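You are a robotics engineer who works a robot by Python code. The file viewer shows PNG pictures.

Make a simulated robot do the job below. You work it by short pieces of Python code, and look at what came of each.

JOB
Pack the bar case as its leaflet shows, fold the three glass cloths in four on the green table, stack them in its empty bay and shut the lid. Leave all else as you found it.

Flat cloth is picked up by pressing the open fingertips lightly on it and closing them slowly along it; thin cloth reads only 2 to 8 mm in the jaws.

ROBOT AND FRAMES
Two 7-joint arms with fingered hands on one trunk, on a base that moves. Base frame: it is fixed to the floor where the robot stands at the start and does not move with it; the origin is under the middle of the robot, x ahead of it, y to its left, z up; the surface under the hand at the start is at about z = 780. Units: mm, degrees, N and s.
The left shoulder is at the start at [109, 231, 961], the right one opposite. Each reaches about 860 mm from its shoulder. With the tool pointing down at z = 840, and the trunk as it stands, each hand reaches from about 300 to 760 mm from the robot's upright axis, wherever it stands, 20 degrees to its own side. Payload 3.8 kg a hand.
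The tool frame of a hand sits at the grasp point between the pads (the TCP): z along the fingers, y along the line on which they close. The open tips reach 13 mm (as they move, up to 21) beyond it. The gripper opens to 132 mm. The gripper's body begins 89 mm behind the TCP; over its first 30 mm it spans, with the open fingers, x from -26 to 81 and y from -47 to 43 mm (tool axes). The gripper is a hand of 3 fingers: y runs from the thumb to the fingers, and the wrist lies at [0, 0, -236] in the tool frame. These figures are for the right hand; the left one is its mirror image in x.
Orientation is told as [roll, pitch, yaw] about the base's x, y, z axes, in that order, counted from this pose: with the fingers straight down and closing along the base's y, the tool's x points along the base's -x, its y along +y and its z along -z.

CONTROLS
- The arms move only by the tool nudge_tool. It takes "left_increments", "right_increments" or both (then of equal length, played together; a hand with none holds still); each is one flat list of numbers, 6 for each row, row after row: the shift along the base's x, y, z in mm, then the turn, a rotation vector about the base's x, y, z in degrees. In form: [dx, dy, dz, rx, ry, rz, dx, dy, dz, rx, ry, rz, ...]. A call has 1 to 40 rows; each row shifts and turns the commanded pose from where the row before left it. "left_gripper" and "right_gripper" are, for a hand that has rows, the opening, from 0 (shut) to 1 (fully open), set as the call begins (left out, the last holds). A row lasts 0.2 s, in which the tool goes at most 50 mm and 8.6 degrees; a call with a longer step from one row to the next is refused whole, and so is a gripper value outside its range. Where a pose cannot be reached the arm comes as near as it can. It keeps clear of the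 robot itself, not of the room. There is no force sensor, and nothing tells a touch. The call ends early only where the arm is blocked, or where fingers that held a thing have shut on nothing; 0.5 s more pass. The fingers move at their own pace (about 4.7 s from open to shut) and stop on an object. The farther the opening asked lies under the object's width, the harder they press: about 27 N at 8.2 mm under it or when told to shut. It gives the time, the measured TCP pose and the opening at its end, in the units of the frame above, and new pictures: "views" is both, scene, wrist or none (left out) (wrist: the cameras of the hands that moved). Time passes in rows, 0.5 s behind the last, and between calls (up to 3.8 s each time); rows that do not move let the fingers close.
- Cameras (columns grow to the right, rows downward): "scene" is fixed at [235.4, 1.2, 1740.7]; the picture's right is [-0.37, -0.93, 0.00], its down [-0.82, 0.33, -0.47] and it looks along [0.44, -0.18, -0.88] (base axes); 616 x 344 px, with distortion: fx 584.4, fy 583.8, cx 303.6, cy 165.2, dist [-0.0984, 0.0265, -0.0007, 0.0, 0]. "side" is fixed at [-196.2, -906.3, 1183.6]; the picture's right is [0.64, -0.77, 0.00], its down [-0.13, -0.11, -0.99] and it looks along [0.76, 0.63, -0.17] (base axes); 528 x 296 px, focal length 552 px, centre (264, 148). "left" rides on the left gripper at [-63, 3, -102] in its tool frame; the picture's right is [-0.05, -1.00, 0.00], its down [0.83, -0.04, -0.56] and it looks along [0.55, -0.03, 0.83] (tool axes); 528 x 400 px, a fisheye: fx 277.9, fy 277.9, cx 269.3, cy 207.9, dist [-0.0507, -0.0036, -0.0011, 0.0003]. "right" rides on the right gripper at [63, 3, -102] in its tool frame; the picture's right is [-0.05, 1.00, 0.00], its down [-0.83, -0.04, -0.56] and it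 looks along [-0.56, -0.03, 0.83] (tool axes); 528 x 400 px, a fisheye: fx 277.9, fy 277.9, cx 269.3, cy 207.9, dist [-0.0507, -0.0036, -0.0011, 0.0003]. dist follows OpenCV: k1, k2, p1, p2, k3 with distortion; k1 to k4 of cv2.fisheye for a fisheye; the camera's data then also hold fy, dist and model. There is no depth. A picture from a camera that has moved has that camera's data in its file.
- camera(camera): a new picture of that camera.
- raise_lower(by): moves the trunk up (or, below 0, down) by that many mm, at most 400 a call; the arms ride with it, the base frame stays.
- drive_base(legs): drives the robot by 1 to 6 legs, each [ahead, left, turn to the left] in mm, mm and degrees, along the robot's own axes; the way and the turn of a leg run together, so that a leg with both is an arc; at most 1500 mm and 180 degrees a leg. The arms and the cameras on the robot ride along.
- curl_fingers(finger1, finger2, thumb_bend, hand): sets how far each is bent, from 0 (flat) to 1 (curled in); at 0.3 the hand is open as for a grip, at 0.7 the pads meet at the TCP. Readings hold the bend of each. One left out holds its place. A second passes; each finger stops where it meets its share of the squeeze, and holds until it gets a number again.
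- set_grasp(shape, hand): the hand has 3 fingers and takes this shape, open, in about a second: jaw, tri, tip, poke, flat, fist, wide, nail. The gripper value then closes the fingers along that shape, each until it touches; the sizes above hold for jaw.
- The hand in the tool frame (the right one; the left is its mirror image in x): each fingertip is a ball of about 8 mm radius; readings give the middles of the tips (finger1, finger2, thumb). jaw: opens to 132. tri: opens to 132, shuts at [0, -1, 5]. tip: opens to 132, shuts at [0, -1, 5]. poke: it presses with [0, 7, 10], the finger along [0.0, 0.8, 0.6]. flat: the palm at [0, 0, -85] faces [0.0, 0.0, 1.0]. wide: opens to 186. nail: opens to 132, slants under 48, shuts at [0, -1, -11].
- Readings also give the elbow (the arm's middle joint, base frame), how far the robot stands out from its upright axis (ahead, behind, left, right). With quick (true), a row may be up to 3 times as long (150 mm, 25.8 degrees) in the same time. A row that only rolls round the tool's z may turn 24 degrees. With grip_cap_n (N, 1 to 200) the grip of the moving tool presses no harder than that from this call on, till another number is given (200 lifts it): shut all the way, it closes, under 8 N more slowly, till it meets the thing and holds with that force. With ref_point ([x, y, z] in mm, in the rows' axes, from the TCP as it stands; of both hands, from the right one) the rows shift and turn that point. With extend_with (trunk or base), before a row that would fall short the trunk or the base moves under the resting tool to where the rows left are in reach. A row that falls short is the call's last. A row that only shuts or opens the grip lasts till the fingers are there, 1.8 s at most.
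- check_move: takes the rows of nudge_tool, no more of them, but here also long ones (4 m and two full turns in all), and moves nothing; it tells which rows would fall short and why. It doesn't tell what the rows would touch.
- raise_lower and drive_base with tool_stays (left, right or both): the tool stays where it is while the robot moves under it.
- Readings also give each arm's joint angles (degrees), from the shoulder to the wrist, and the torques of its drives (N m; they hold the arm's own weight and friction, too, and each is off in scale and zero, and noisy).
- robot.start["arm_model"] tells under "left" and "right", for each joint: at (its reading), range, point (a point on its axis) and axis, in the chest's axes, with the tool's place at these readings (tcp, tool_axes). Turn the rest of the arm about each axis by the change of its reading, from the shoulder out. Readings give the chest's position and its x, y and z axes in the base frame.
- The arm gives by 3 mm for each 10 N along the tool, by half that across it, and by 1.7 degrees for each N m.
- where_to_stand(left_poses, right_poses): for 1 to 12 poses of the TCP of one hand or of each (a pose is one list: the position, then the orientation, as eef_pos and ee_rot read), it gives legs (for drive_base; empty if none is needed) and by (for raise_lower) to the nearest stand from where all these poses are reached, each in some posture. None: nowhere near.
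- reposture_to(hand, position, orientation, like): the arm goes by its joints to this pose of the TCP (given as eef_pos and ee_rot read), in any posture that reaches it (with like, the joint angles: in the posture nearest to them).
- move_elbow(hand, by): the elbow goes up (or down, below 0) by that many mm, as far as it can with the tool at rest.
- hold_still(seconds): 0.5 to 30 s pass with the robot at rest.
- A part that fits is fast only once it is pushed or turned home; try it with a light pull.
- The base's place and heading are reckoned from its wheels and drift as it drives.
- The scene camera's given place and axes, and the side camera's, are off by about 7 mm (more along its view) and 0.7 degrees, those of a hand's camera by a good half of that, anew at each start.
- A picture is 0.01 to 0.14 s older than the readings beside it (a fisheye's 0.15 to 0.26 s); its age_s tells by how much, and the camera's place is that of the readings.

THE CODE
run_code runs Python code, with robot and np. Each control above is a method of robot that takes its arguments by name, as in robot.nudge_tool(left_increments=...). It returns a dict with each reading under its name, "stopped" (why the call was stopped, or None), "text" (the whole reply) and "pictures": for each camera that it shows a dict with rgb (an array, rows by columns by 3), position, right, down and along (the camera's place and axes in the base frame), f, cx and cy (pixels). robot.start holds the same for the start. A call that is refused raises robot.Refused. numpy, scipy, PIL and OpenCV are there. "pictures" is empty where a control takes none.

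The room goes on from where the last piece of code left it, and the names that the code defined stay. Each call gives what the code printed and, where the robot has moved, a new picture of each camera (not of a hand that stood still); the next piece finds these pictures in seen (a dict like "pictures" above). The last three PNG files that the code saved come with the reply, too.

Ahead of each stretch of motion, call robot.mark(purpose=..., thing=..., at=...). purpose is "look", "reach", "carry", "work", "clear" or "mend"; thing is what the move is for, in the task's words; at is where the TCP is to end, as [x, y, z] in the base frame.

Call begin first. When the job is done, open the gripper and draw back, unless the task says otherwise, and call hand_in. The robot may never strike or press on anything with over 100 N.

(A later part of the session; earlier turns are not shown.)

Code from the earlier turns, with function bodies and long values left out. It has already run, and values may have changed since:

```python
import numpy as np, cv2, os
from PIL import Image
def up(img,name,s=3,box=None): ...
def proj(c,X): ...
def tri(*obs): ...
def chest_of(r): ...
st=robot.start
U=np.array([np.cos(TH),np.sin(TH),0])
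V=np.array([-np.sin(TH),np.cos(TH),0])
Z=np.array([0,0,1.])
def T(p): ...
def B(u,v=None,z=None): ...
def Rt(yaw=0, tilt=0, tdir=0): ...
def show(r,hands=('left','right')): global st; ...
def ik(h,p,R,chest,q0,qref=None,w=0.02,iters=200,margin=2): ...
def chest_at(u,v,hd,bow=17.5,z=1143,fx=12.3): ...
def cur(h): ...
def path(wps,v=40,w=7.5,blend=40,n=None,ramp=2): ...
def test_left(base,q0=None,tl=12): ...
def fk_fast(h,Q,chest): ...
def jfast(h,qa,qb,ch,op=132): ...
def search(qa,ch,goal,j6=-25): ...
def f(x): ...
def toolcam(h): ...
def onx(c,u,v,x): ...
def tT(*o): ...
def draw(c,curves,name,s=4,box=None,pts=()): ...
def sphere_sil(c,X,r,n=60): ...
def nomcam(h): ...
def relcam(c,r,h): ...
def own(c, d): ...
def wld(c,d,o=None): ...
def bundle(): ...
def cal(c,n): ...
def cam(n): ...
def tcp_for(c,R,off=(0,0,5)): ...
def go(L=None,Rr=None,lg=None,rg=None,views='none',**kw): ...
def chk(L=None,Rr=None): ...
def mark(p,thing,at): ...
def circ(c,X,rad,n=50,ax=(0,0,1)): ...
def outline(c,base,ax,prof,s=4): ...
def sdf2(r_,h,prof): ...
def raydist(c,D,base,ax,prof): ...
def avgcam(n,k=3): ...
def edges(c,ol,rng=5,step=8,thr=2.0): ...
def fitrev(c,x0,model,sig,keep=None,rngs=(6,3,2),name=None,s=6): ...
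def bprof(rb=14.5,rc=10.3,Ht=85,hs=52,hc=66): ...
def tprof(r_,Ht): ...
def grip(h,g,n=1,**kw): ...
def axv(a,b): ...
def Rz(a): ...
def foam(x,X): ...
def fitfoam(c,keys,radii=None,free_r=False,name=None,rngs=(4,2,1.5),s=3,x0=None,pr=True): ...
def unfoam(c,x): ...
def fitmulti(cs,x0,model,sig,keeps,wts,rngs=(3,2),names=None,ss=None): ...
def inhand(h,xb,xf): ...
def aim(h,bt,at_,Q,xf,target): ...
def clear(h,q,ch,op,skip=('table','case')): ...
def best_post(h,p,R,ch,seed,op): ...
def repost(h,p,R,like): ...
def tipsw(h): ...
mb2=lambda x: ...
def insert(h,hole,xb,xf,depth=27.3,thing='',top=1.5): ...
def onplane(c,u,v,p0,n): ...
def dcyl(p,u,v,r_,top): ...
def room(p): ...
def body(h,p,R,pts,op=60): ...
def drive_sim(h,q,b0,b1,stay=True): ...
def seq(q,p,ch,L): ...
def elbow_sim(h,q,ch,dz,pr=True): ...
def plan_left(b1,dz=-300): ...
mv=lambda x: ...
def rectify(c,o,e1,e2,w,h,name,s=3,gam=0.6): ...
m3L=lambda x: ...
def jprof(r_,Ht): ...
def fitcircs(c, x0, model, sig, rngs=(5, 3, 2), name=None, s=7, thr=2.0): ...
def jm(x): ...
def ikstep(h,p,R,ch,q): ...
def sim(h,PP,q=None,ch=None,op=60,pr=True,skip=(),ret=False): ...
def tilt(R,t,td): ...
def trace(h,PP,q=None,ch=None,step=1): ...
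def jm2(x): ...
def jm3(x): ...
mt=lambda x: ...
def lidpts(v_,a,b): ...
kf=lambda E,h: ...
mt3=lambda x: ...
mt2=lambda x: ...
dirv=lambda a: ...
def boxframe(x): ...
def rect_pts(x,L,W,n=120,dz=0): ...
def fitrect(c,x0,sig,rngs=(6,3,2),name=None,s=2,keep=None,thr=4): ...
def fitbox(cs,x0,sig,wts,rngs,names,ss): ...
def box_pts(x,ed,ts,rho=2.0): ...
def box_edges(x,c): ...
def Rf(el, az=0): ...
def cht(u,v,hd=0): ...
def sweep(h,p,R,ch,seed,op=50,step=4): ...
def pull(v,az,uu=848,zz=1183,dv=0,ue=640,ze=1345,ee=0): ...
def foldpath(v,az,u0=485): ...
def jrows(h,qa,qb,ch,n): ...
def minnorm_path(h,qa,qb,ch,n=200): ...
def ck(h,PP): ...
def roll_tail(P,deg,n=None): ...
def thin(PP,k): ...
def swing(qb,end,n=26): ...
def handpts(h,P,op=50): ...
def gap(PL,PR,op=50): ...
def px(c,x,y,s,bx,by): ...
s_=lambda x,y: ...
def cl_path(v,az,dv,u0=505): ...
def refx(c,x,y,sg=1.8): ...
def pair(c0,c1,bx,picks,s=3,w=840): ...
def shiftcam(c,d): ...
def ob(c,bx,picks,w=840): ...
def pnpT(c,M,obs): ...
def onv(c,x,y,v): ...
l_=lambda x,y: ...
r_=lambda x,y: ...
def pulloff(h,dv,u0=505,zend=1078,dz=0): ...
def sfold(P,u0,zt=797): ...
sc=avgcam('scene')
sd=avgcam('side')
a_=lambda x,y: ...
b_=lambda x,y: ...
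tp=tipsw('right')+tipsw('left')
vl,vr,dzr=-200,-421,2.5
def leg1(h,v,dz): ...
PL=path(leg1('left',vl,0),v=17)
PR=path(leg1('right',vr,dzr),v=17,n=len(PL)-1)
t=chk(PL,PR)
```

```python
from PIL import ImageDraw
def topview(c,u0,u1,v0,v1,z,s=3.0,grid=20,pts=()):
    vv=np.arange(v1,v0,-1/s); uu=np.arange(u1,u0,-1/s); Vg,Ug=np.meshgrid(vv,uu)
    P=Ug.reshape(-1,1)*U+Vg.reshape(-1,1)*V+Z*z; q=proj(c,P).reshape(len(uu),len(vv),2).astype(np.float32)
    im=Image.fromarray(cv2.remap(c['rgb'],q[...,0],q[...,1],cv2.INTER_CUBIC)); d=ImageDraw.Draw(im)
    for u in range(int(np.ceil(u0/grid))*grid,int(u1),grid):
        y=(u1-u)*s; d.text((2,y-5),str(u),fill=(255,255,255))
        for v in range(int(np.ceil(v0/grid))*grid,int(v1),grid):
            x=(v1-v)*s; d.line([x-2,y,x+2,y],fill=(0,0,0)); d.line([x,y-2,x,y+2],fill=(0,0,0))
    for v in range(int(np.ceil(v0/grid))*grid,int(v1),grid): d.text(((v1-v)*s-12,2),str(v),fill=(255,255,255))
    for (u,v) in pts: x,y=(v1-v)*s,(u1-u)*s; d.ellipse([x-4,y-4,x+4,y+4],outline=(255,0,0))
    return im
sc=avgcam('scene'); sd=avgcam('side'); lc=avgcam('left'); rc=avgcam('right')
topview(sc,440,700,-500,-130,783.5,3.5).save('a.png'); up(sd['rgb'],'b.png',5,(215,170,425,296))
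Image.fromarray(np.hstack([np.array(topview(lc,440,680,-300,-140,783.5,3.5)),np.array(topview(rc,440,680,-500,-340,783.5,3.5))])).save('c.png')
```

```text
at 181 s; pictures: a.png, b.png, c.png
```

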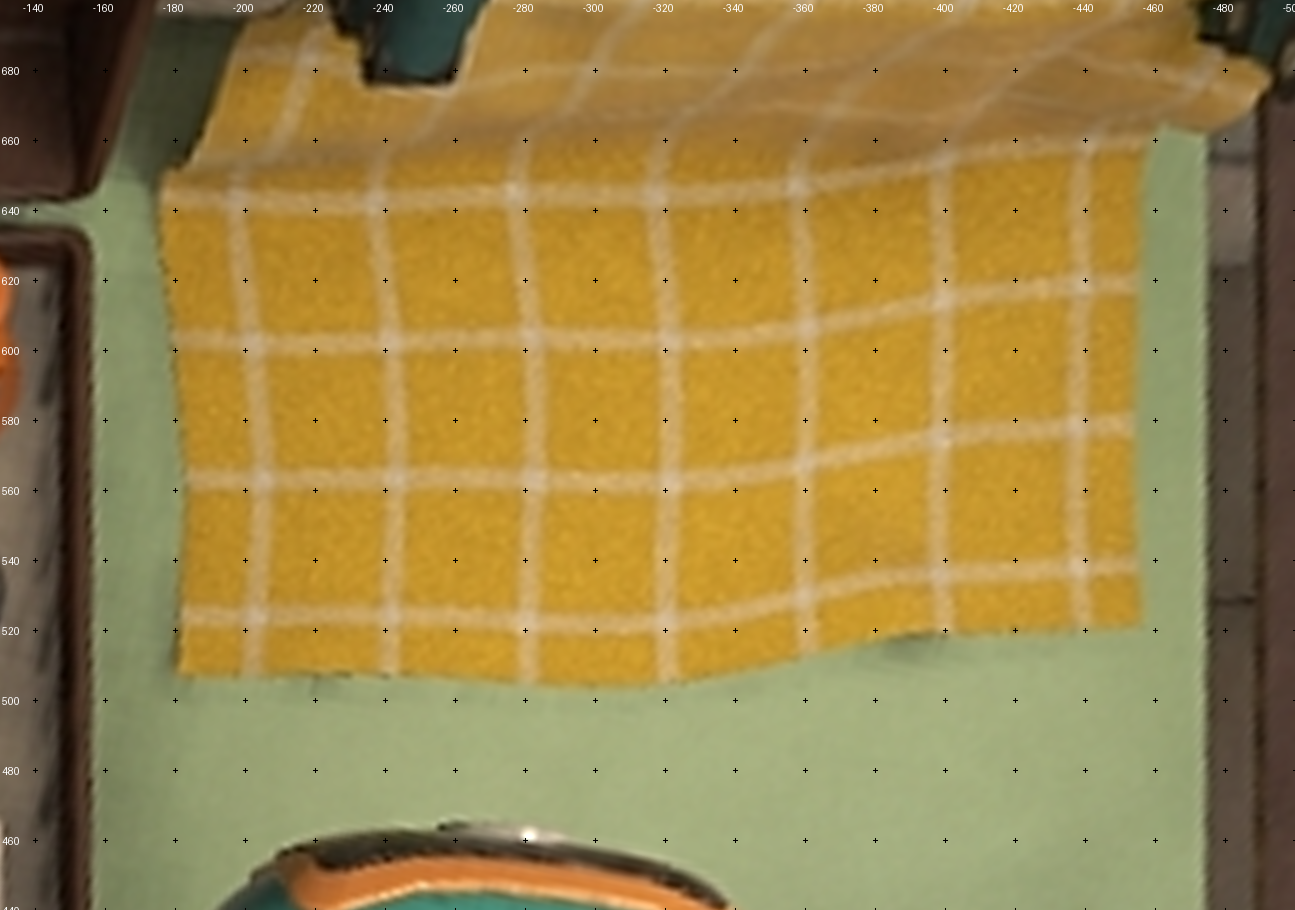

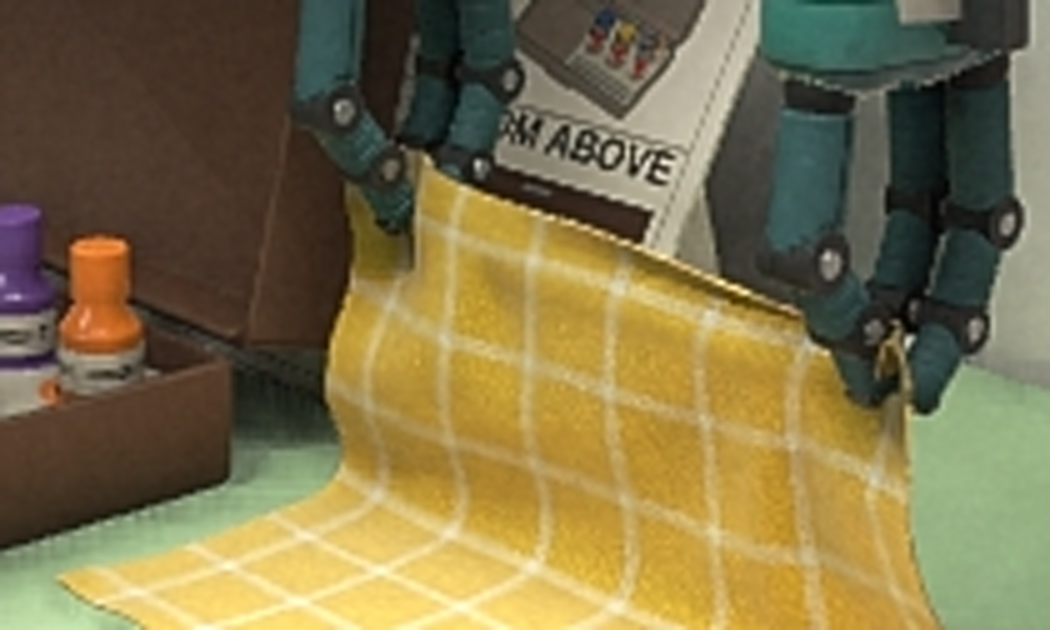

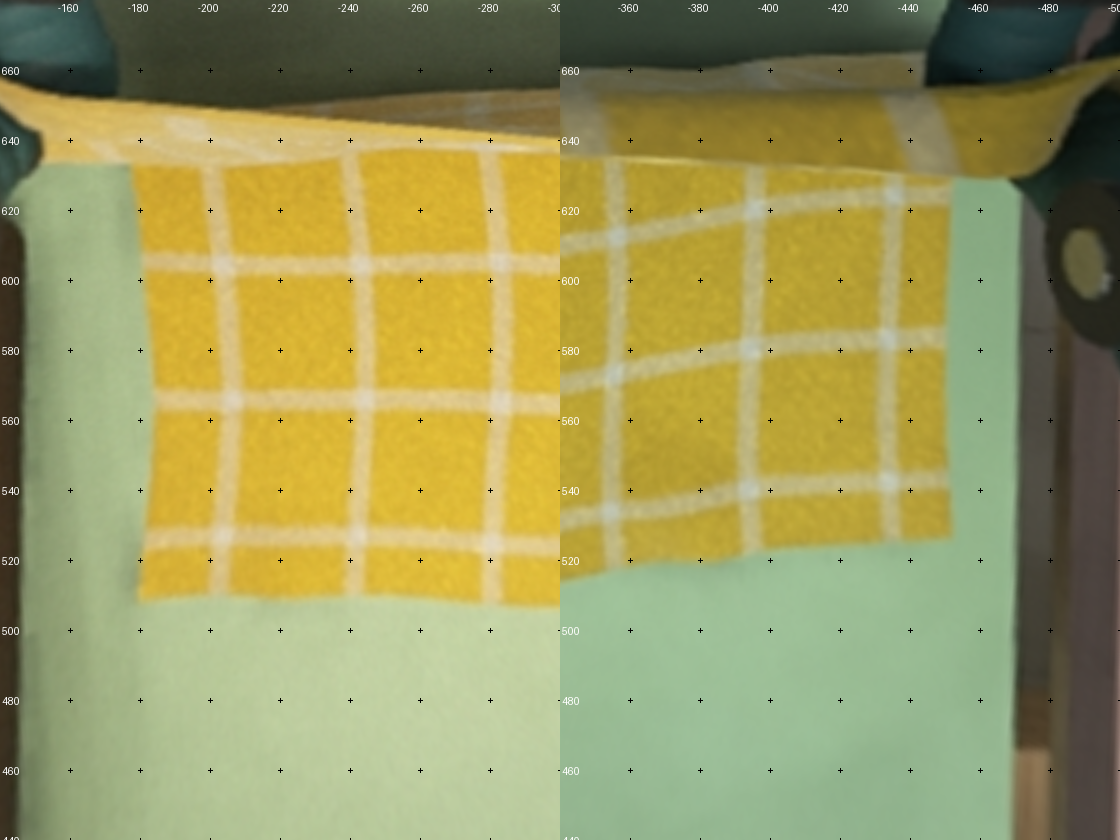

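```python
def leg2(h,ue,ve,dz):
    p,R=cur(h); u_,v_,z_=T(p); W=[(p,R)]
    for f,z,el,g in ((0.27,888,-86,0.6),(0.6,859,-81,0.9),(0.86,826,-77,1),(1,804,-75,1)):
        W.append((B(u_+(ue-u_)*f,v_+(ve-v_)*g,z+dz),Rf(el)))
    return W
PL=path(leg2('left',531,-209.5,0),v=13); PR=path(leg2('right',546,-421.5,2.5),v=13,n=len(PL)-1)
sim('left',PL,op=2); sim('right',PR,op=2); t=chk(PL,PR)
if 'every row' in t:
    mark('work','yellow glass cloth',PR[-1][0]); r=go(PL,PR)
    sc=avgcam('scene'); sd=avgcam('side'); lc=avgcam('left'); rc=avgcam('right')
    topview(sc,440,700,-500,-130,786,3.5).save('a.png'); up(sd['rgb'],'b.png',5,(215,170,425,296))
```

```text
left 15 rows err 0.0 q [ 88.  17. -95. 106.  60. -77. 113.] elb [ 532.   65. 1134.] margin [76. 40. 52. 38. 76. 35. 59.] dq 3 {'table': (7, 'fing', 15), 'case': (38, 'fing', 15), 'lid': (16, 'block', 1)}
right 15 rows err 0.0 q [ 62.  78. -84. 131.  50. -63.  79.] elb [ 378. -669. 1164.] margin [91. 69. 63. 13. 76. 39. 93.] dq 4 {'table': (10, 'fing', 15)}
every row is in reach
left fingertips at the last pose, as now bent (base frame): [[484.0, -322.0, 799.0], [487.0, -298.0, 798.0], [477.0, -308.0, 799.0]]
right fingertips at the last pose, as now bent (base frame): [[459.0, -515.0, 801.0], [453.0, -538.0, 801.0], [447.0, -524.0, 801.0]]
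t 184.8 stopped None
left T [ 531.3 -208.2  804.2] rpy [15.0, 0.3, -101.2] w 0.0 q [88.1, 17.5, -94.6, 105.5, 60.0, -77.4, 112.7] elbowT [ 532.6   65.6 1132.9]
right T [ 545.6 -422.   806.4] rpy [14.7, -0.1, -101.4] w 0.0 q [62.1, 77.7, -84.0, 130.8, 50.3, -62.8, 79.2] elbowT [ 378.8 -668.8 1165.1]
chestT [ 173.8 -151.3 1182.1] bow 7.5 base [157.3, -185.7, -11.2] out [410.0, 280.0, 310.0, 590.0] travel [-480.0, 2.0]
   left off [0.3 1.3 0.2] [ 0.3 -0.1  0.3]
   right off [-0.4 -0.5 -0.1] [-0.   0.3  0.1]
at 185 s; pictures: scene, right, left, side, a.png, b.png
```

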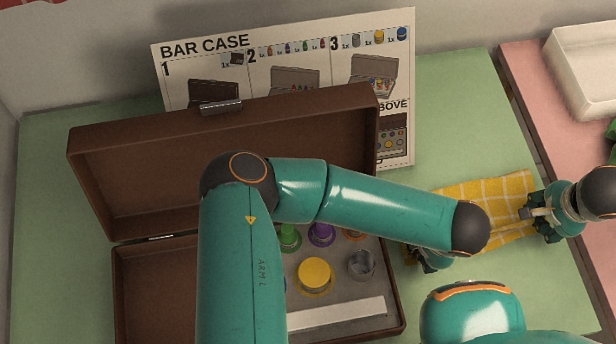

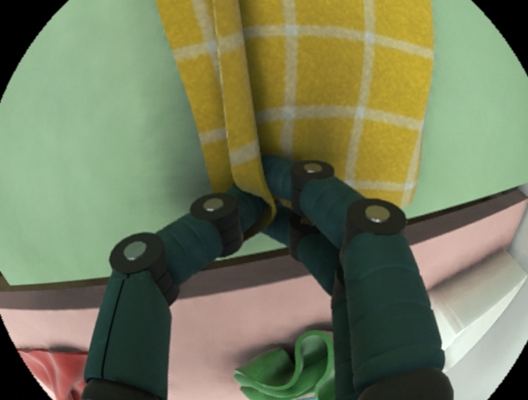

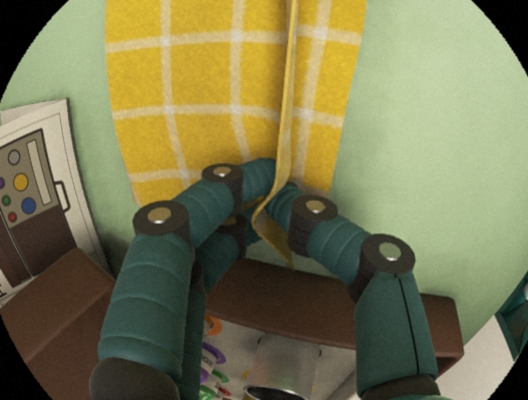

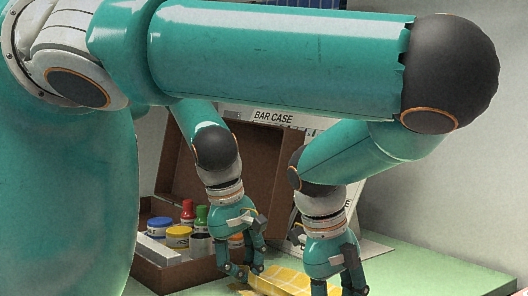

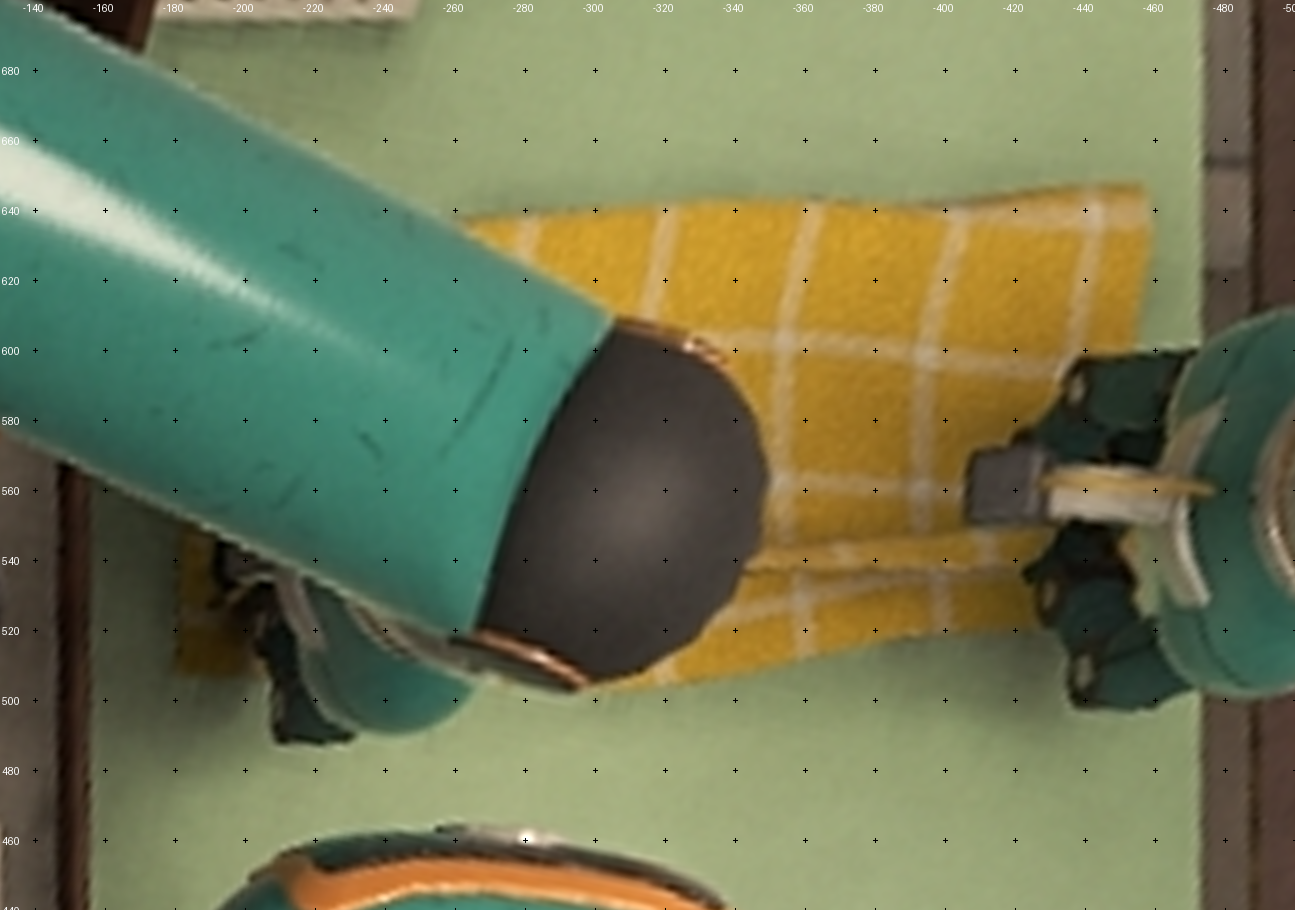

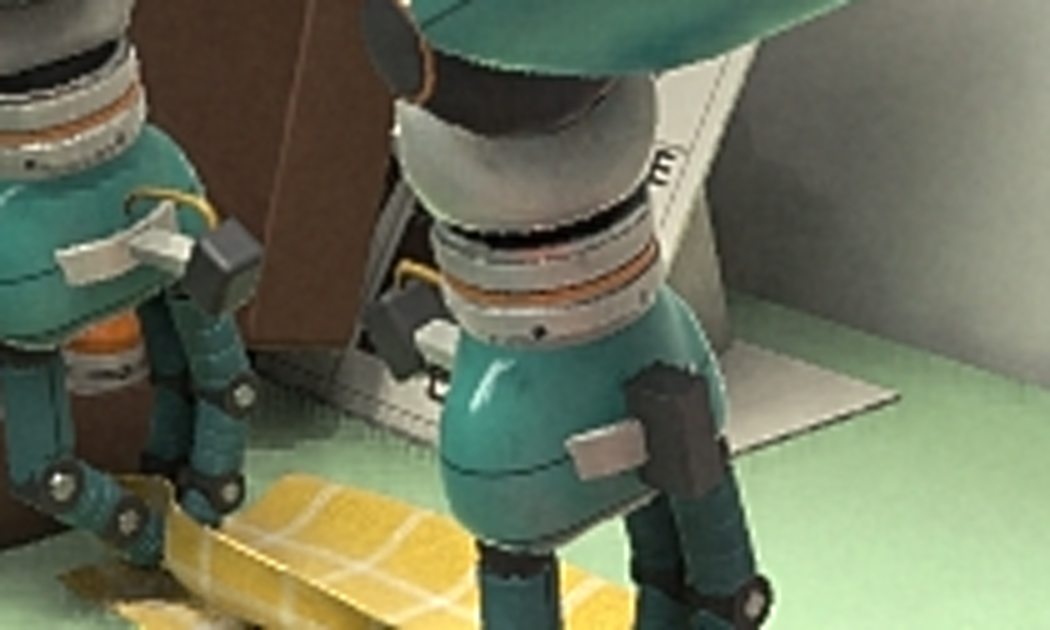

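```python
def release1(h):
    p,R=cur(h); W=[(p,R)]+[(p-U*2.8*i+Z*0.5*i,R) for i in range(1,9)]; q=W[-1][0]
    W+=[(q-U*4+Z*4,R),(q-U*8+Z*12,R),(q-U*10+Z*25,R),(q-U*10+Z*38,R),(q-U*10+Z*45,R)]; return W
PL=release1('left'); PR=release1('right'); sim('right',PR,op=44); t=chk(PL,PR)
if 'every row' in t:
    mark('clear','yellow glass cloth',PR[-1][0]); r=go(PL,PR,lg=0.35,rg=0.35)
    sc=avgcam('scene'); sd=avgcam('side'); lc=avgcam('left'); rc=avgcam('right')
    topview(sc,440,700,-500,-130,786,3.5).save('a.png'); up(sd['rgb'],'b.png',6,(215,220,405,296))
    Image.fromarray(np.hstack([np.array(topview(lc,460,680,-320,-140,787,3.5)),np.array(topview(rc,460,680,-500,-320,787,3.5))])).save('c.png')
```

```text
right 13 rows err 0.0 q [ 65.  85. -81. 141.  54. -67.  81.] elb [ 357. -681. 1197.] margin [105.  62.  63.   3. 110.  48.  90.] dq 2 {'table': (5, 'fing', 1)}
every row is in reach
left fingertips at the last pose, as now bent (base frame): [[452.0, -315.0, 848.0], [455.0, -291.0, 847.0], [446.0, -302.0, 848.0]]
right fingertips at the last pose, as now bent (base frame): [[427.0, -508.0, 850.0], [421.0, -531.0, 851.0], [416.0, -518.0, 850.0]]
t 187.8 stopped None
left T [ 499.4 -206.4  852.5] rpy [15.0, 0.4, -101.1] w 45.9 q [91.9, 18.5, -90.6, 114.2, 64.1, -83.4, 118.2] elbowT [ 536.4   63.1 1157.9]
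right T [ 513.5 -424.2  855.2] rpy [14.7, -0.4, -101.6] w 45.5 q [64.2, 84.8, -80.9, 141.3, 54.3, -67.1, 81.0] elbowT [ 355.9 -681.6 1195.9]
chestT [ 173.8 -151.4 1182.2] bow 7.5 base [157.3, -185.7, -11.2] out [410.0, 280.0, 310.0, 600.0] travel [-480.0, 2.0]
   left off [ 0.5  1.8 -0.7] [ 0.1 -0.   0.1]
   right off [ 0.3 -2.2 -0.2] [-0.3  0.1 -0.2]
at 188 s; pictures: scene, right, left, side, a.png, b.png, c.png
```

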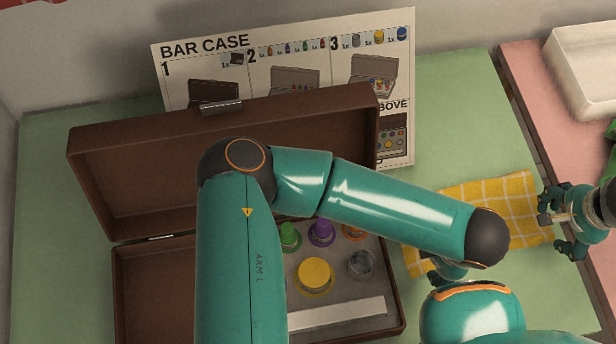

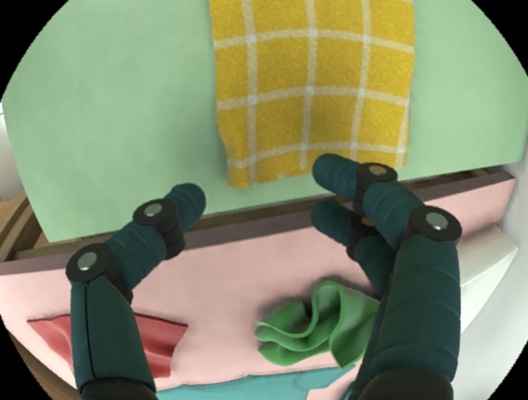

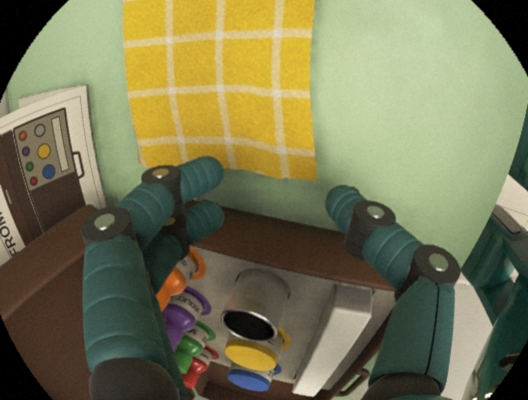

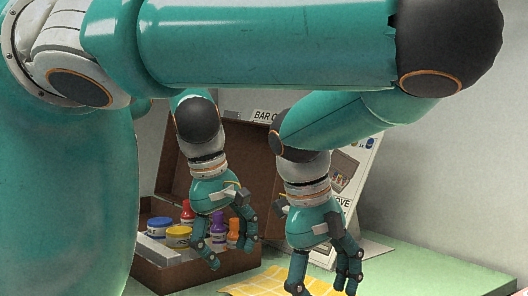

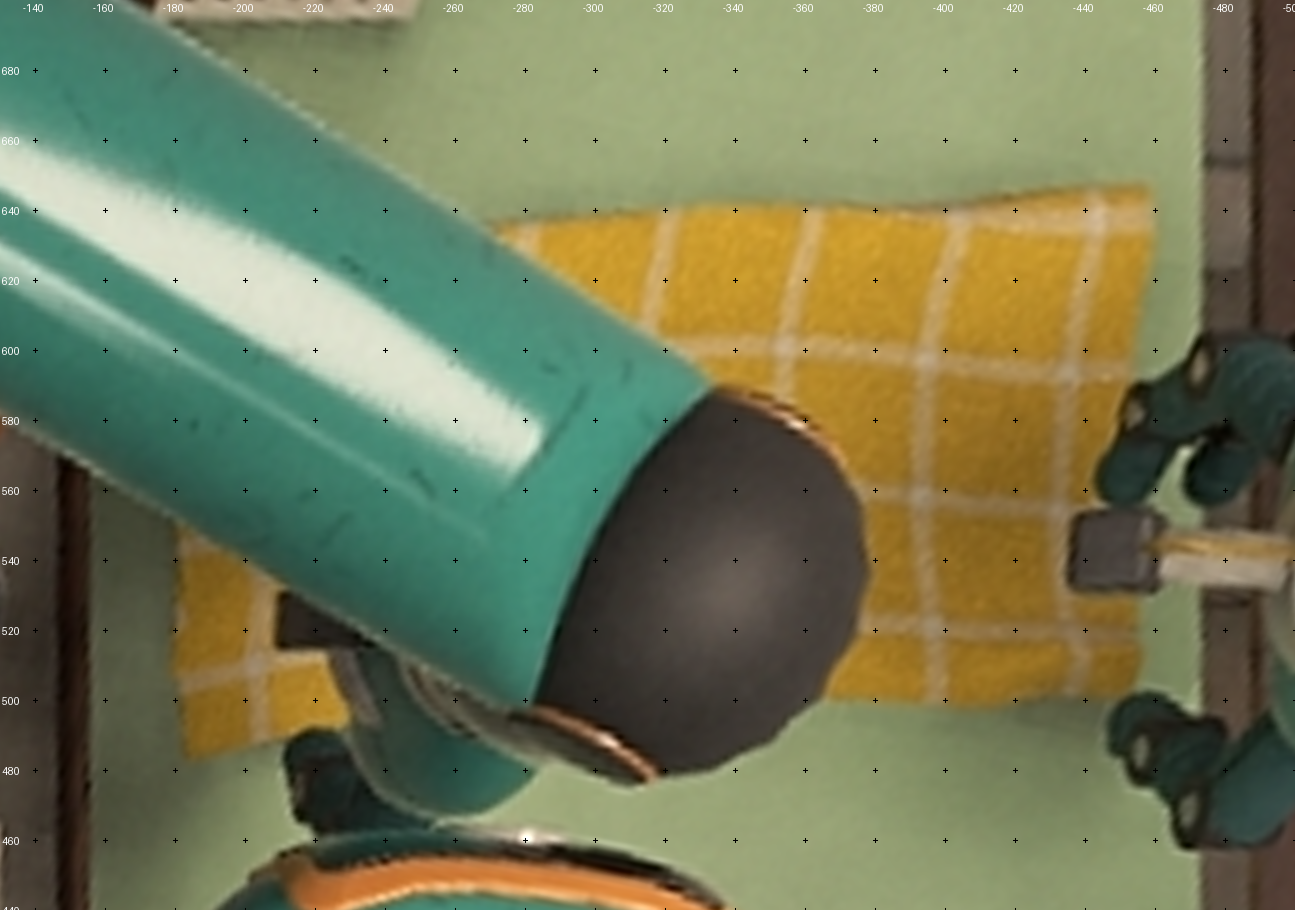

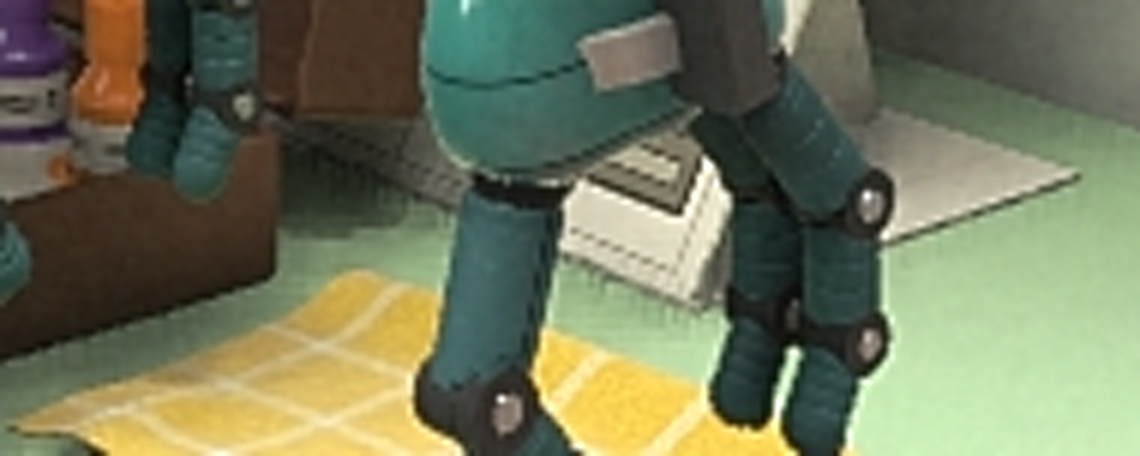

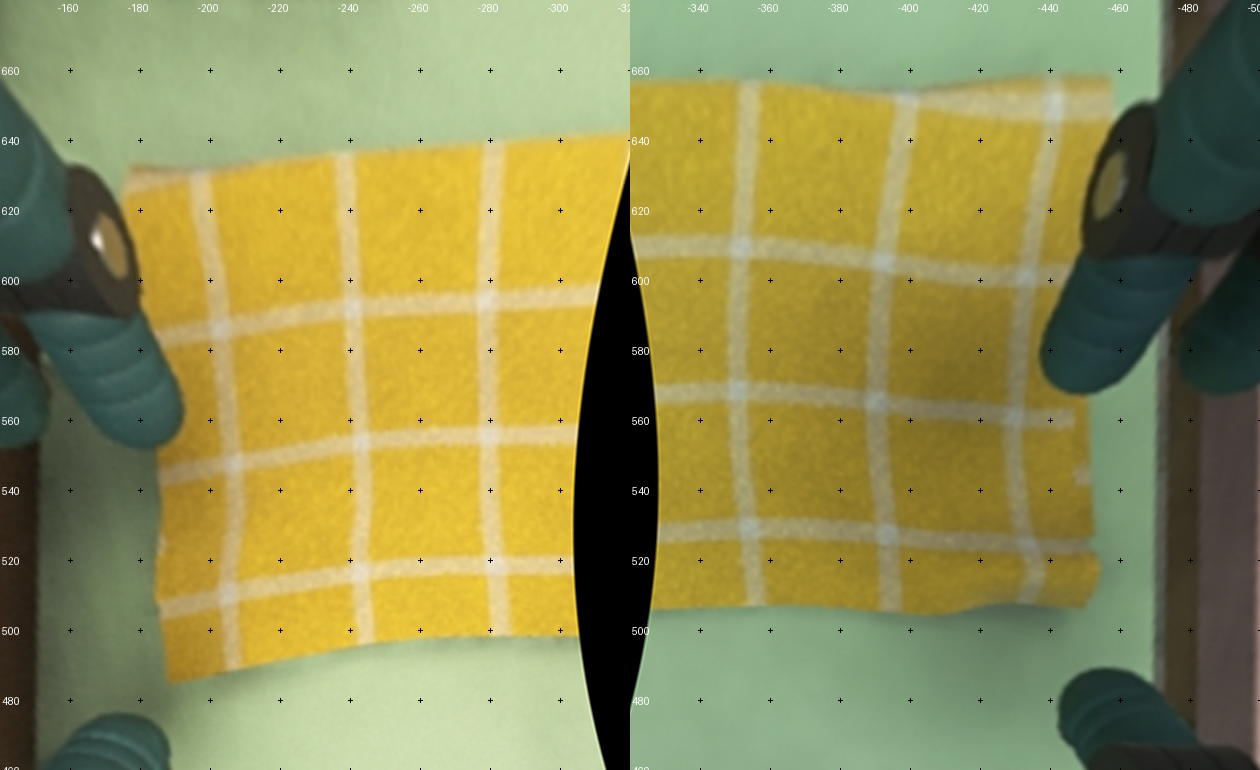

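```python
ch0=chest_of(st); qL=np.array(st['left_joint angles']); qR=np.array(st['right_joint angles']); DV=-90; ch2=cht(191,-151+DV)
def R2(h,lean=4,sp=7,yaw=180): # lean>0: wrist towards -v; sp: wrists spread apart along u
    return tilt(tilt(Rt(yaw),sp,0 if h=='left' else 180),lean,90)
pL,RL_=cur('left'); pR,RR2=cur('right')
PL=path([(pL,RL_),(B(505,-270,865),Rt(225,10,0)),(B(540,-437-DV,845),R2('left'))],w=7); PR=path([(pR,RR2),(B(600,-415,865),Rt(232)),(B(626,-437-DV,848),R2('right'))],n=len(PL)-1)
q1=sim('left',PL,qL,ch0,op=42); q2=sim('right',PR,qR,ch0,op=42); print(gap(PL,PR,42))
def fold2(h,u0,u1,v0=-420,v1=-222,zt=797):
    return [(B(u0,v0,zt),R2(h)),(B(u0,v0+25,zt+40),R2(h,6)),(B(u0+(u1-u0)*.4,v0+85,zt+88),R2(h,8)),(B(u0+(u1-u0)*.8,v1-50,zt+55),R2(h,10)),(B(u1,v1,zt+14),R2(h,10))]
A=path([(B(540,-437,845),R2('left')),(B(540,-437,795),R2('left'))]); Bb=path([(B(626,-437,848),R2('right')),(B(626,-437,797),R2('right'))],n=len(A)-1)
q1=sim('left',A,q1,ch2,op=42,skip=('table',)); q2=sim('right',Bb,q2,ch2,op=42,skip=('table',))
A=path(fold2('left',540,525),v=20); Bb=path(fold2('right',626,611),v=20,n=len(A)-1)
q1=sim('left',A,q1,ch2,op=42,skip=('table',)); q2=sim('right',Bb,q2,ch2,op=42,skip=('table',)); print(gap(A,Bb,5))
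```

```text
left 16 rows err 0.0 q [100.  -6. -90.  67.  86. -77.   4.] elb [ 493.  -78. 1166.] margin [70. 17. 56. 30. 78. 32. 56.] dq 9 {}
right 16 rows err 0.0 q [ 73.  58. -74.  98.  90. -79. 144.] elb [ 468. -588. 1147.] margin [97. 63. 67.  4. 74. 36. 28.] dq 6 {}
[51 50 53 66 80 81 73 53 39 28 18 24 37 43 30 22 21]
left 2 rows err 0.0 q [ 96.  -9. -94.  62.  83. -73.   3.] elb [ 485. -175. 1134.] margin [ 72.  14.  53.  60.  80.  40. 168.] dq 3 {}
right 2 rows err 0.0 q [ 69.  54. -76.  93.  86. -75. 142.] elb [ 468. -669. 1120.] margin [99. 77. 71. 48. 76. 38. 29.] dq 2 {}
left 15 rows err 0.0 q [  95.   24. -101.  109.   75.  -75.   17.] elb [ 540.   -1. 1179.] margin [ 68.  18.  46.  35.  78.  35. 155.] dq 4 {'case': (27, 'fing', 15)}
right 15 rows err 0.0 q [ 76.  28. -75.  84.  84. -75. 159.] elb [ 520. -532. 1094.] margin [92. 51. 71. 47. 73. 35. 13.] dq 3 {'case': (27, 'fing', 15), 'lid': (22, 'fing', 15)}
[21 21 21 21 21 21 21 21 21 21 21 21 21 21 21 21]
at 188 s; pictures: none, as the robot has not moved
```

```python
sh=lambda W:[(p-V*DV,R) for p,R in W]
t=chk(PL+sh(fold2('left',540,525)),PR+sh(fold2('right',626,611)))
if 'every row' in t:
    mark('reach','yellow glass cloth',B(626,-437,797)); r=go(PL,PR,lg=0.32,rg=0.32)
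    r=robot.drive_base(legs=[[0,DV,0]]); show(r)
    sc=avgcam('scene'); sd=avgcam('side'); lc=avgcam('left'); rc=avgcam('right')
```

```text
every row is in reach
left fingertips at the last pose, as now bent (base frame): [[471.0, -261.0, 800.0], [495.0, -266.0, 803.0], [496.0, -202.0, 813.0]]
right fingertips at the last pose, as now bent (base frame): [[577.0, -282.0, 799.0], [554.0, -278.0, 802.0], [578.0, -219.0, 812.0]]
t 191.4 stopped None
left T [ 539.5 -347.2  845.5] rpy [-4.0, 6.6, 167.7] w 43.6 q [100.1, -6.2, -89.6, 66.9, 85.3, -77.6, 3.5] elbowT [ 494.3  -77.  1163.9]
right T [ 626.  -347.2  848.7] rpy [-3.8, -7.2, 169.0] w 42.9 q [73.9, 57.7, -74.6, 97.6, 90.3, -78.9, 144.3] elbowT [ 470.4 -587.  1149. ]
chestT [ 174.2 -151.5 1181.9] bow 7.6 base [157.3, -185.7, -11.2] out [540.0, 280.0, 320.0, 510.0] travel [-480.0, 2.0]
   left off [-0.5 -0.2  0.5] [ 0.1  0.4 -0.3]
   right off [-0.  -0.2  0.7] [-0.2  0.3  0. ]
t 194.6 stopped stopped in leg 1: the robot was blocked (the scanner: something stands in the base's way); the commanded pose is now the measured one
left T [ 540.3 -386.5  845.7] rpy [-3.9, 6.7, 167.9] w 43.6 q [100.1, -6.1, -89.6, 67.1, 85.2, -77.5, 3.7] elbowT [ 495.  -115.6 1164.9]
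right T [ 626.7 -386.5  848.6] rpy [-3.8, -7.2, 169.2] w 42.9 q [73.8, 57.7, -74.6, 97.7, 90.2, -78.8, 144.2] elbowT [ 470.4 -626.8 1150. ]
chestT [ 174.6 -191.3 1182. ] bow 7.6 base [151.6, -226.8, -10.8] out [540.0, 280.0, 320.0, 510.0] travel [-479.0, 2.0]
at 195 s; pictures: scene, right, left, side
```

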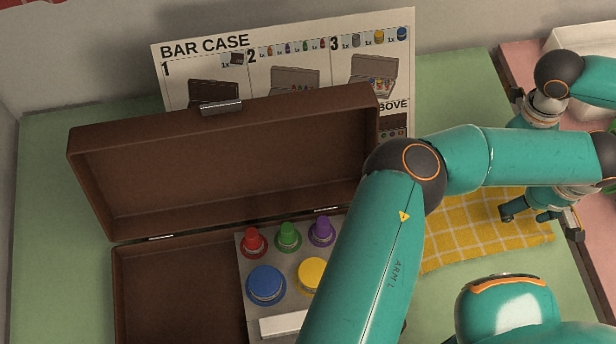

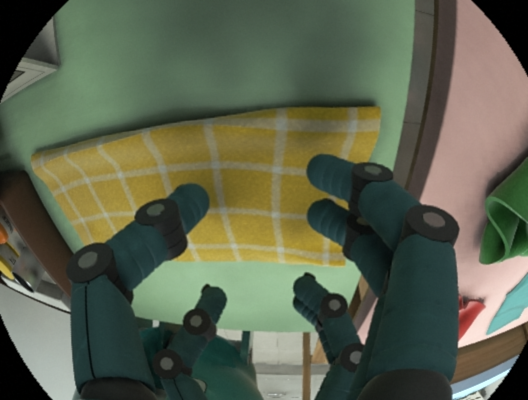

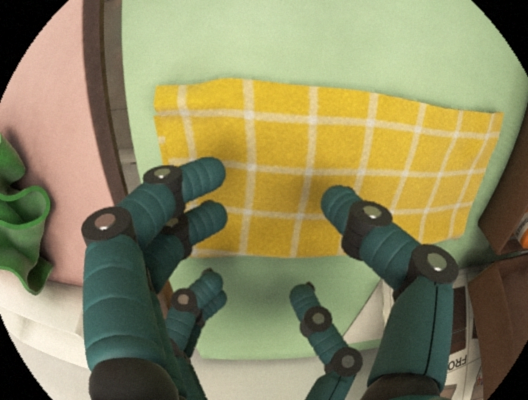

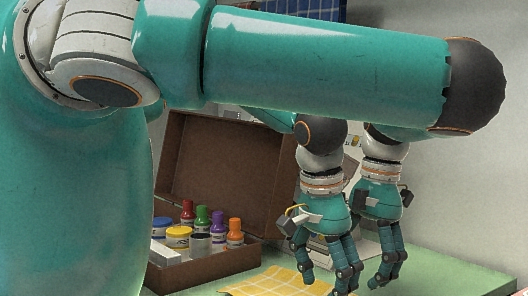

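```python
print(r['text'][:700]); ch0=chest_of(st); qL=np.array(st['left_joint angles']); qR=np.array(st['right_joint angles'])
for sp,lean in ((7,4),(10,3),(12,3),(12,0),(15,3)):
    q,e,pts=ik('left',B(540,-437,793),R2('left',lean,sp),ch0,qL); print(sp,lean,q.round(0),round(e,1),ck('left',path([cur('left'),(B(540,-437,830),R2('left',lean,sp)),(B(540,-437,791),R2('left',lean,sp))],v=20)))
Image.fromarray(np.hstack([np.array(topview(lc,470,680,-490,-330,786,4)),np.array(topview(rc,470,680,-490,-330,786,4))])).save('c.png')
topview(sc,440,700,-500,-130,786,3.5).save('a.png')
```

```text
clock: 194.6
left_eef_pos: [452.4, -486.5, 845.7]
left_ee_rot: [-3.9, 6.7, 167.9]
left_grip_width: 43.6
left_shape: jaw
left_bend: [0.57, 0.57, 0.57]
left_fingertips: [[-11.8, 28.9, 5.7], [12.0, 28.9, 5.3], [-0.2, -30.8, 4.4]]
left_joint angles: [100.1, -6.1, -89.6, 67.1, 85.2, -77.5, 3.7]
left_joint torques: [14.75, 3.7, 6.85, -0.42, -0.12, -0.13, -0.2]
left_elbow: [462.0, -212.0, 1164.9]
right_eef_pos: [537.1, -503.7, 848.6]
right_ee_rot: [-3.8, -7.2, 169.2]
right_grip_width: 42.9
right_shape: jaw
right_bend: [0.57, 0.57, 0.57]
right_fingertips: [[12.1, 29.3, 4.5], [-12.3, 29.8, 5.9], [-1.1, -29.4, 4.5]]
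right_joint angles: [73.8, 57.7, -74.6, 97.7, 90.2, -78.8, 144.2]
right_joint torques:
7 4 [ 94. -21. -90.  43.  81. -75.  -6.] 5.8 left hand would fall short: row 5, 6, 7 (row 5: the arm would meet the robot's body; short by 10.0 mm and 0.0 degrees; the last pose is in reach with the trunk moved by -50.0 mm; with extend_with the robot looks for a place from which the rows are in reach)
10 3 [ 96. -21. -93.  45.  82. -73.  -2.] 0.0 left hand would fall short: row 6, 7 (row 6: the arm would meet the robot's body; short by 9.0 mm and 0.0 degrees; the last pose is in reach with the trunk moved by -50.0 mm; with extend_with the robot looks for a place from which the rows are in reach)
12 3 [ 97. -21. -94.  47.  80. -72.   1.] 0.0 left hand would fall short: row 6, 7 (row 6: the arm would meet the robot's body; short by 6.0 mm and 0.0 degrees; the last pose is in reach with the trunk moved by -50.0 mm; with extend_with the robot looks for a place from which the rows are in reach)
12 0 [ 96. -17. -94.  53.  79. -70.   4.] 0.0 every row is in reach
15 3 [ 97. -20. -96.  50.  78. -72.   4.] 0.0 left hand would fall short: row 6 (row 6: the arm would meet the robot's body; short by 6.0 mm and 0.0 degrees; the last pose is in reach with the trunk moved by -50.0 mm; with extend_with the robot looks for a place from which the rows are in reach)
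at 195 s; pictures: scene, side, c.png, a.png
```

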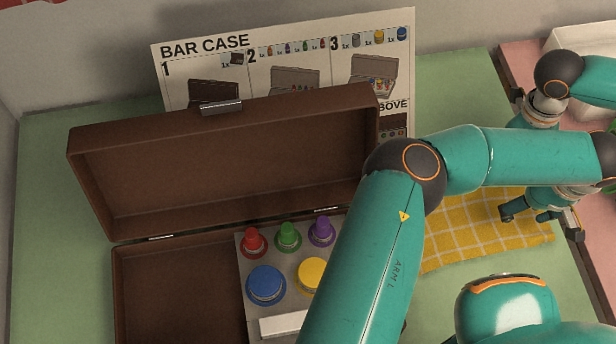

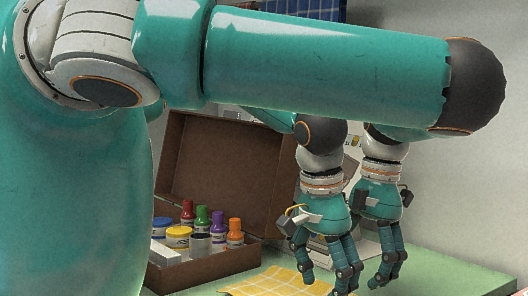

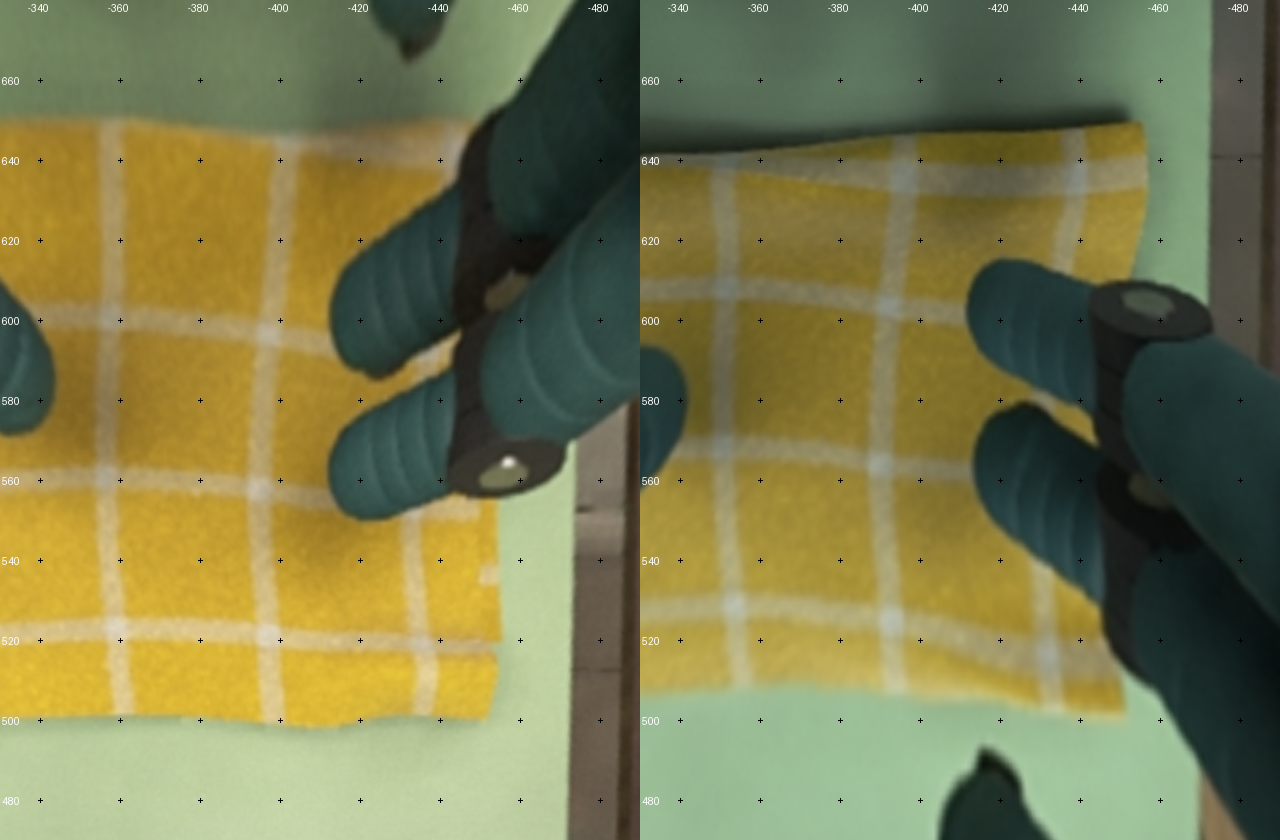

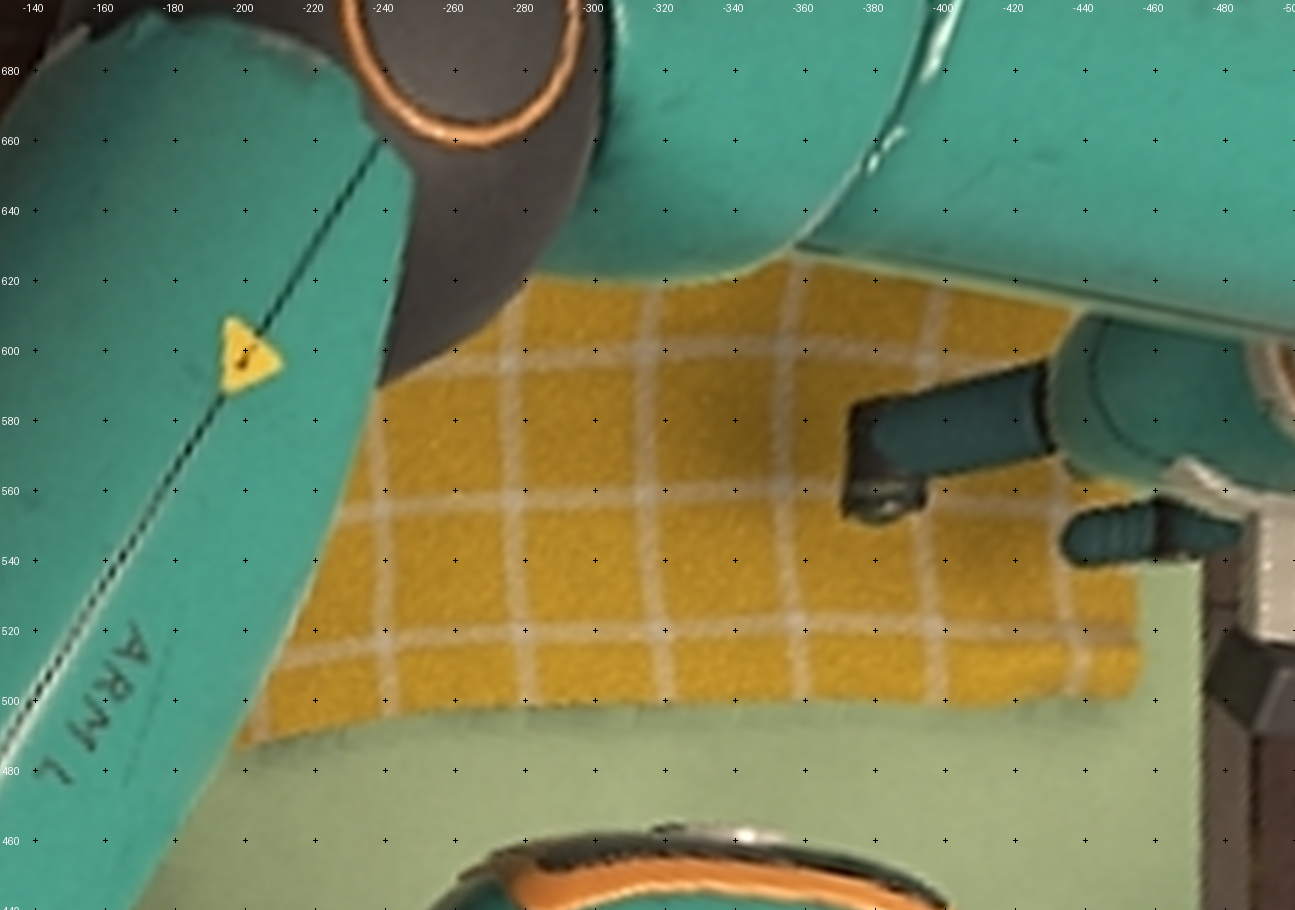

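```python
ch3=chest_at(191.5,-191.3,0.4,17.3,1144,14)
def R2(h,lean=4,sp=6,yaw=180): return tilt(tilt(Rt(yaw),sp,0 if h=='left' else 180),lean,90)
for h,u_,q_ in (('left',538,qL),('right',625,qR)):
    q,e,pts=ik(h,*cur(h),ch3,q_); print(h,q.round(0))
    q=sim(h,path([cur(h),(B(u_,-435,830),R2(h)),(B(u_,-435,793),R2(h))],v=20),q,ch3,op=42,skip=('table',))
    q=sim(h,path(fold2(h,u_,u_-15),v=20),q,ch3,op=42,skip=('table',))
```

```text
left [111.  -1. -85.  76.  85. -83.  10.]
left 7 rows err 0.0 q [108. -14. -88.  56.  84. -79.   3.] elb [ 492. -163. 1104.] margin [ 58.   9.  59.  54.  79.  32. 162.] dq 6 {}
left 15 rows err 0.0 q [106.  21. -93. 108.  80. -83.  21.] elb [ 571.   10. 1140.] margin [ 56.  13.  54.  36.  75.  27. 151.] dq 5 {'case': (27, 'fing', 15)}
right [ 83.  66. -69. 108.  92. -83. 150.]
right 7 rows err 0.0 q [ 75.  70. -71. 107.  87. -76. 143.] elb [ 462. -670. 1108.] margin [88. 76. 76. 35. 72. 32. 23.] dq 2 {}
right 15 rows err 0.0 q [ 84.  43. -71. 103.  84. -78. 166.] elb [ 542. -546. 1071.] margin [84. 66. 75. 33. 70. 33.  6.] dq 3 {'case': (27, 'fing', 15), 'lid': (23, 'fing', 15)}
at 195 s; pictures: none, as the robot has not moved
```

```python
mark('reach','yellow glass cloth',B(625,-435,797))
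r=robot.raise_lower(by=-40,tool_stays='both'); show(r)
PL=path([cur('left'),(B(538,-432,826),R2('left')),(B(538,-436,800),R2('left'))],v=18); PR=path([cur('right'),(B(626,-432,830),R2('right')),(B(626,-436,807),R2('right'))],n=len(PL)-1)
print(gap(PL,PR,43)); t=chk(PL,PR)
if 'every row' in t:
    go(PL,PR); lc=avgcam('left'); rc=avgcam('right'); sd=avgcam('side')
    Image.fromarray(cv2.resize(np.hstack([lc['rgb'][60:360,110:410],rc['rgb'][60:360,130:430]]),None,fx=2.8,fy=2.8,interpolation=cv2.INTER_CUBIC)).save('a.png')
    print([T(a) for a in tipsw('left')],[T(a) for a in tipsw('right')])
```

```text
t 195.9 stopped None
left T [ 540.3 -386.8  846.9] rpy [-3.8, 6.8, 167.9] w 43.6 q [111.6, -0.9, -84.8, 76.7, 84.6, -83.4, 10.8] elbowT [ 534.8 -109.5 1139.9]
right T [ 626.6 -387.3  849.6] rpy [-3.8, -7.0, 169.1] w 42.9 q [82.6, 66.0, -68.7, 108.6, 91.9, -83.1, 150.0] elbowT [ 488.9 -647.5 1122.8]
chestT [ 205.9 -191.1 1143.4] bow 17.4 base [151.6, -226.8, -10.8] out [540.0, 280.0, 320.0, 520.0] travel [-439.0, 42.0]
[21 21 20 20 19 19 19 19]
every row is in reach
left fingertips at the last pose, as now bent (base frame): [[424.0, -560.0, 790.0], [447.0, -565.0, 793.0], [447.0, -504.0, 797.0]]
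right fingertips at the last pose, as now bent (base frame): [[532.0, -582.0, 798.0], [508.0, -578.0, 799.0], [532.0, -522.0, 804.0]]
t 197.8 stopped None
left T [ 538.1 -435.9  798.6] rpy [-4.1, 6.2, 168.0] w 43.6 q [108.2, -14.0, -86.7, 56.0, 82.8, -80.7, 3.0] elbowT [ 493.4 -163.  1103. ]
right T [ 625.6 -435.9  806.2] rpy [-3.9, -6.1, 169.1] w 42.9 q [75.8, 70.6, -69.5, 107.5, 88.2, -77.5, 143.1] elbowT [ 461.2 -672.4 1112. ]
chestT [ 206.  -191.1 1143.5] bow 17.4 base [151.6, -226.8, -10.8] out [530.0, 280.0, 320.0, 550.0] travel [-439.0, 42.0]
   left off [ 0.1  0.1 -1.4] [ 0.  -0.2 -0.1]
   right off [-0.4  0.1 -0.8] [-0.1  0.1  0.2]
[array([ 527. , -464.2,  789.6]), array([ 550.6, -464.4,  792.6]), array([ 538.4, -404.8,  796.4])] [array([ 637.2, -464.7,  798.5]), array([ 612.8, -465.4,  799.6]), array([ 623.9, -406.3,  803.8])]
at 198 s; pictures: scene, right, left, side, a.png
```

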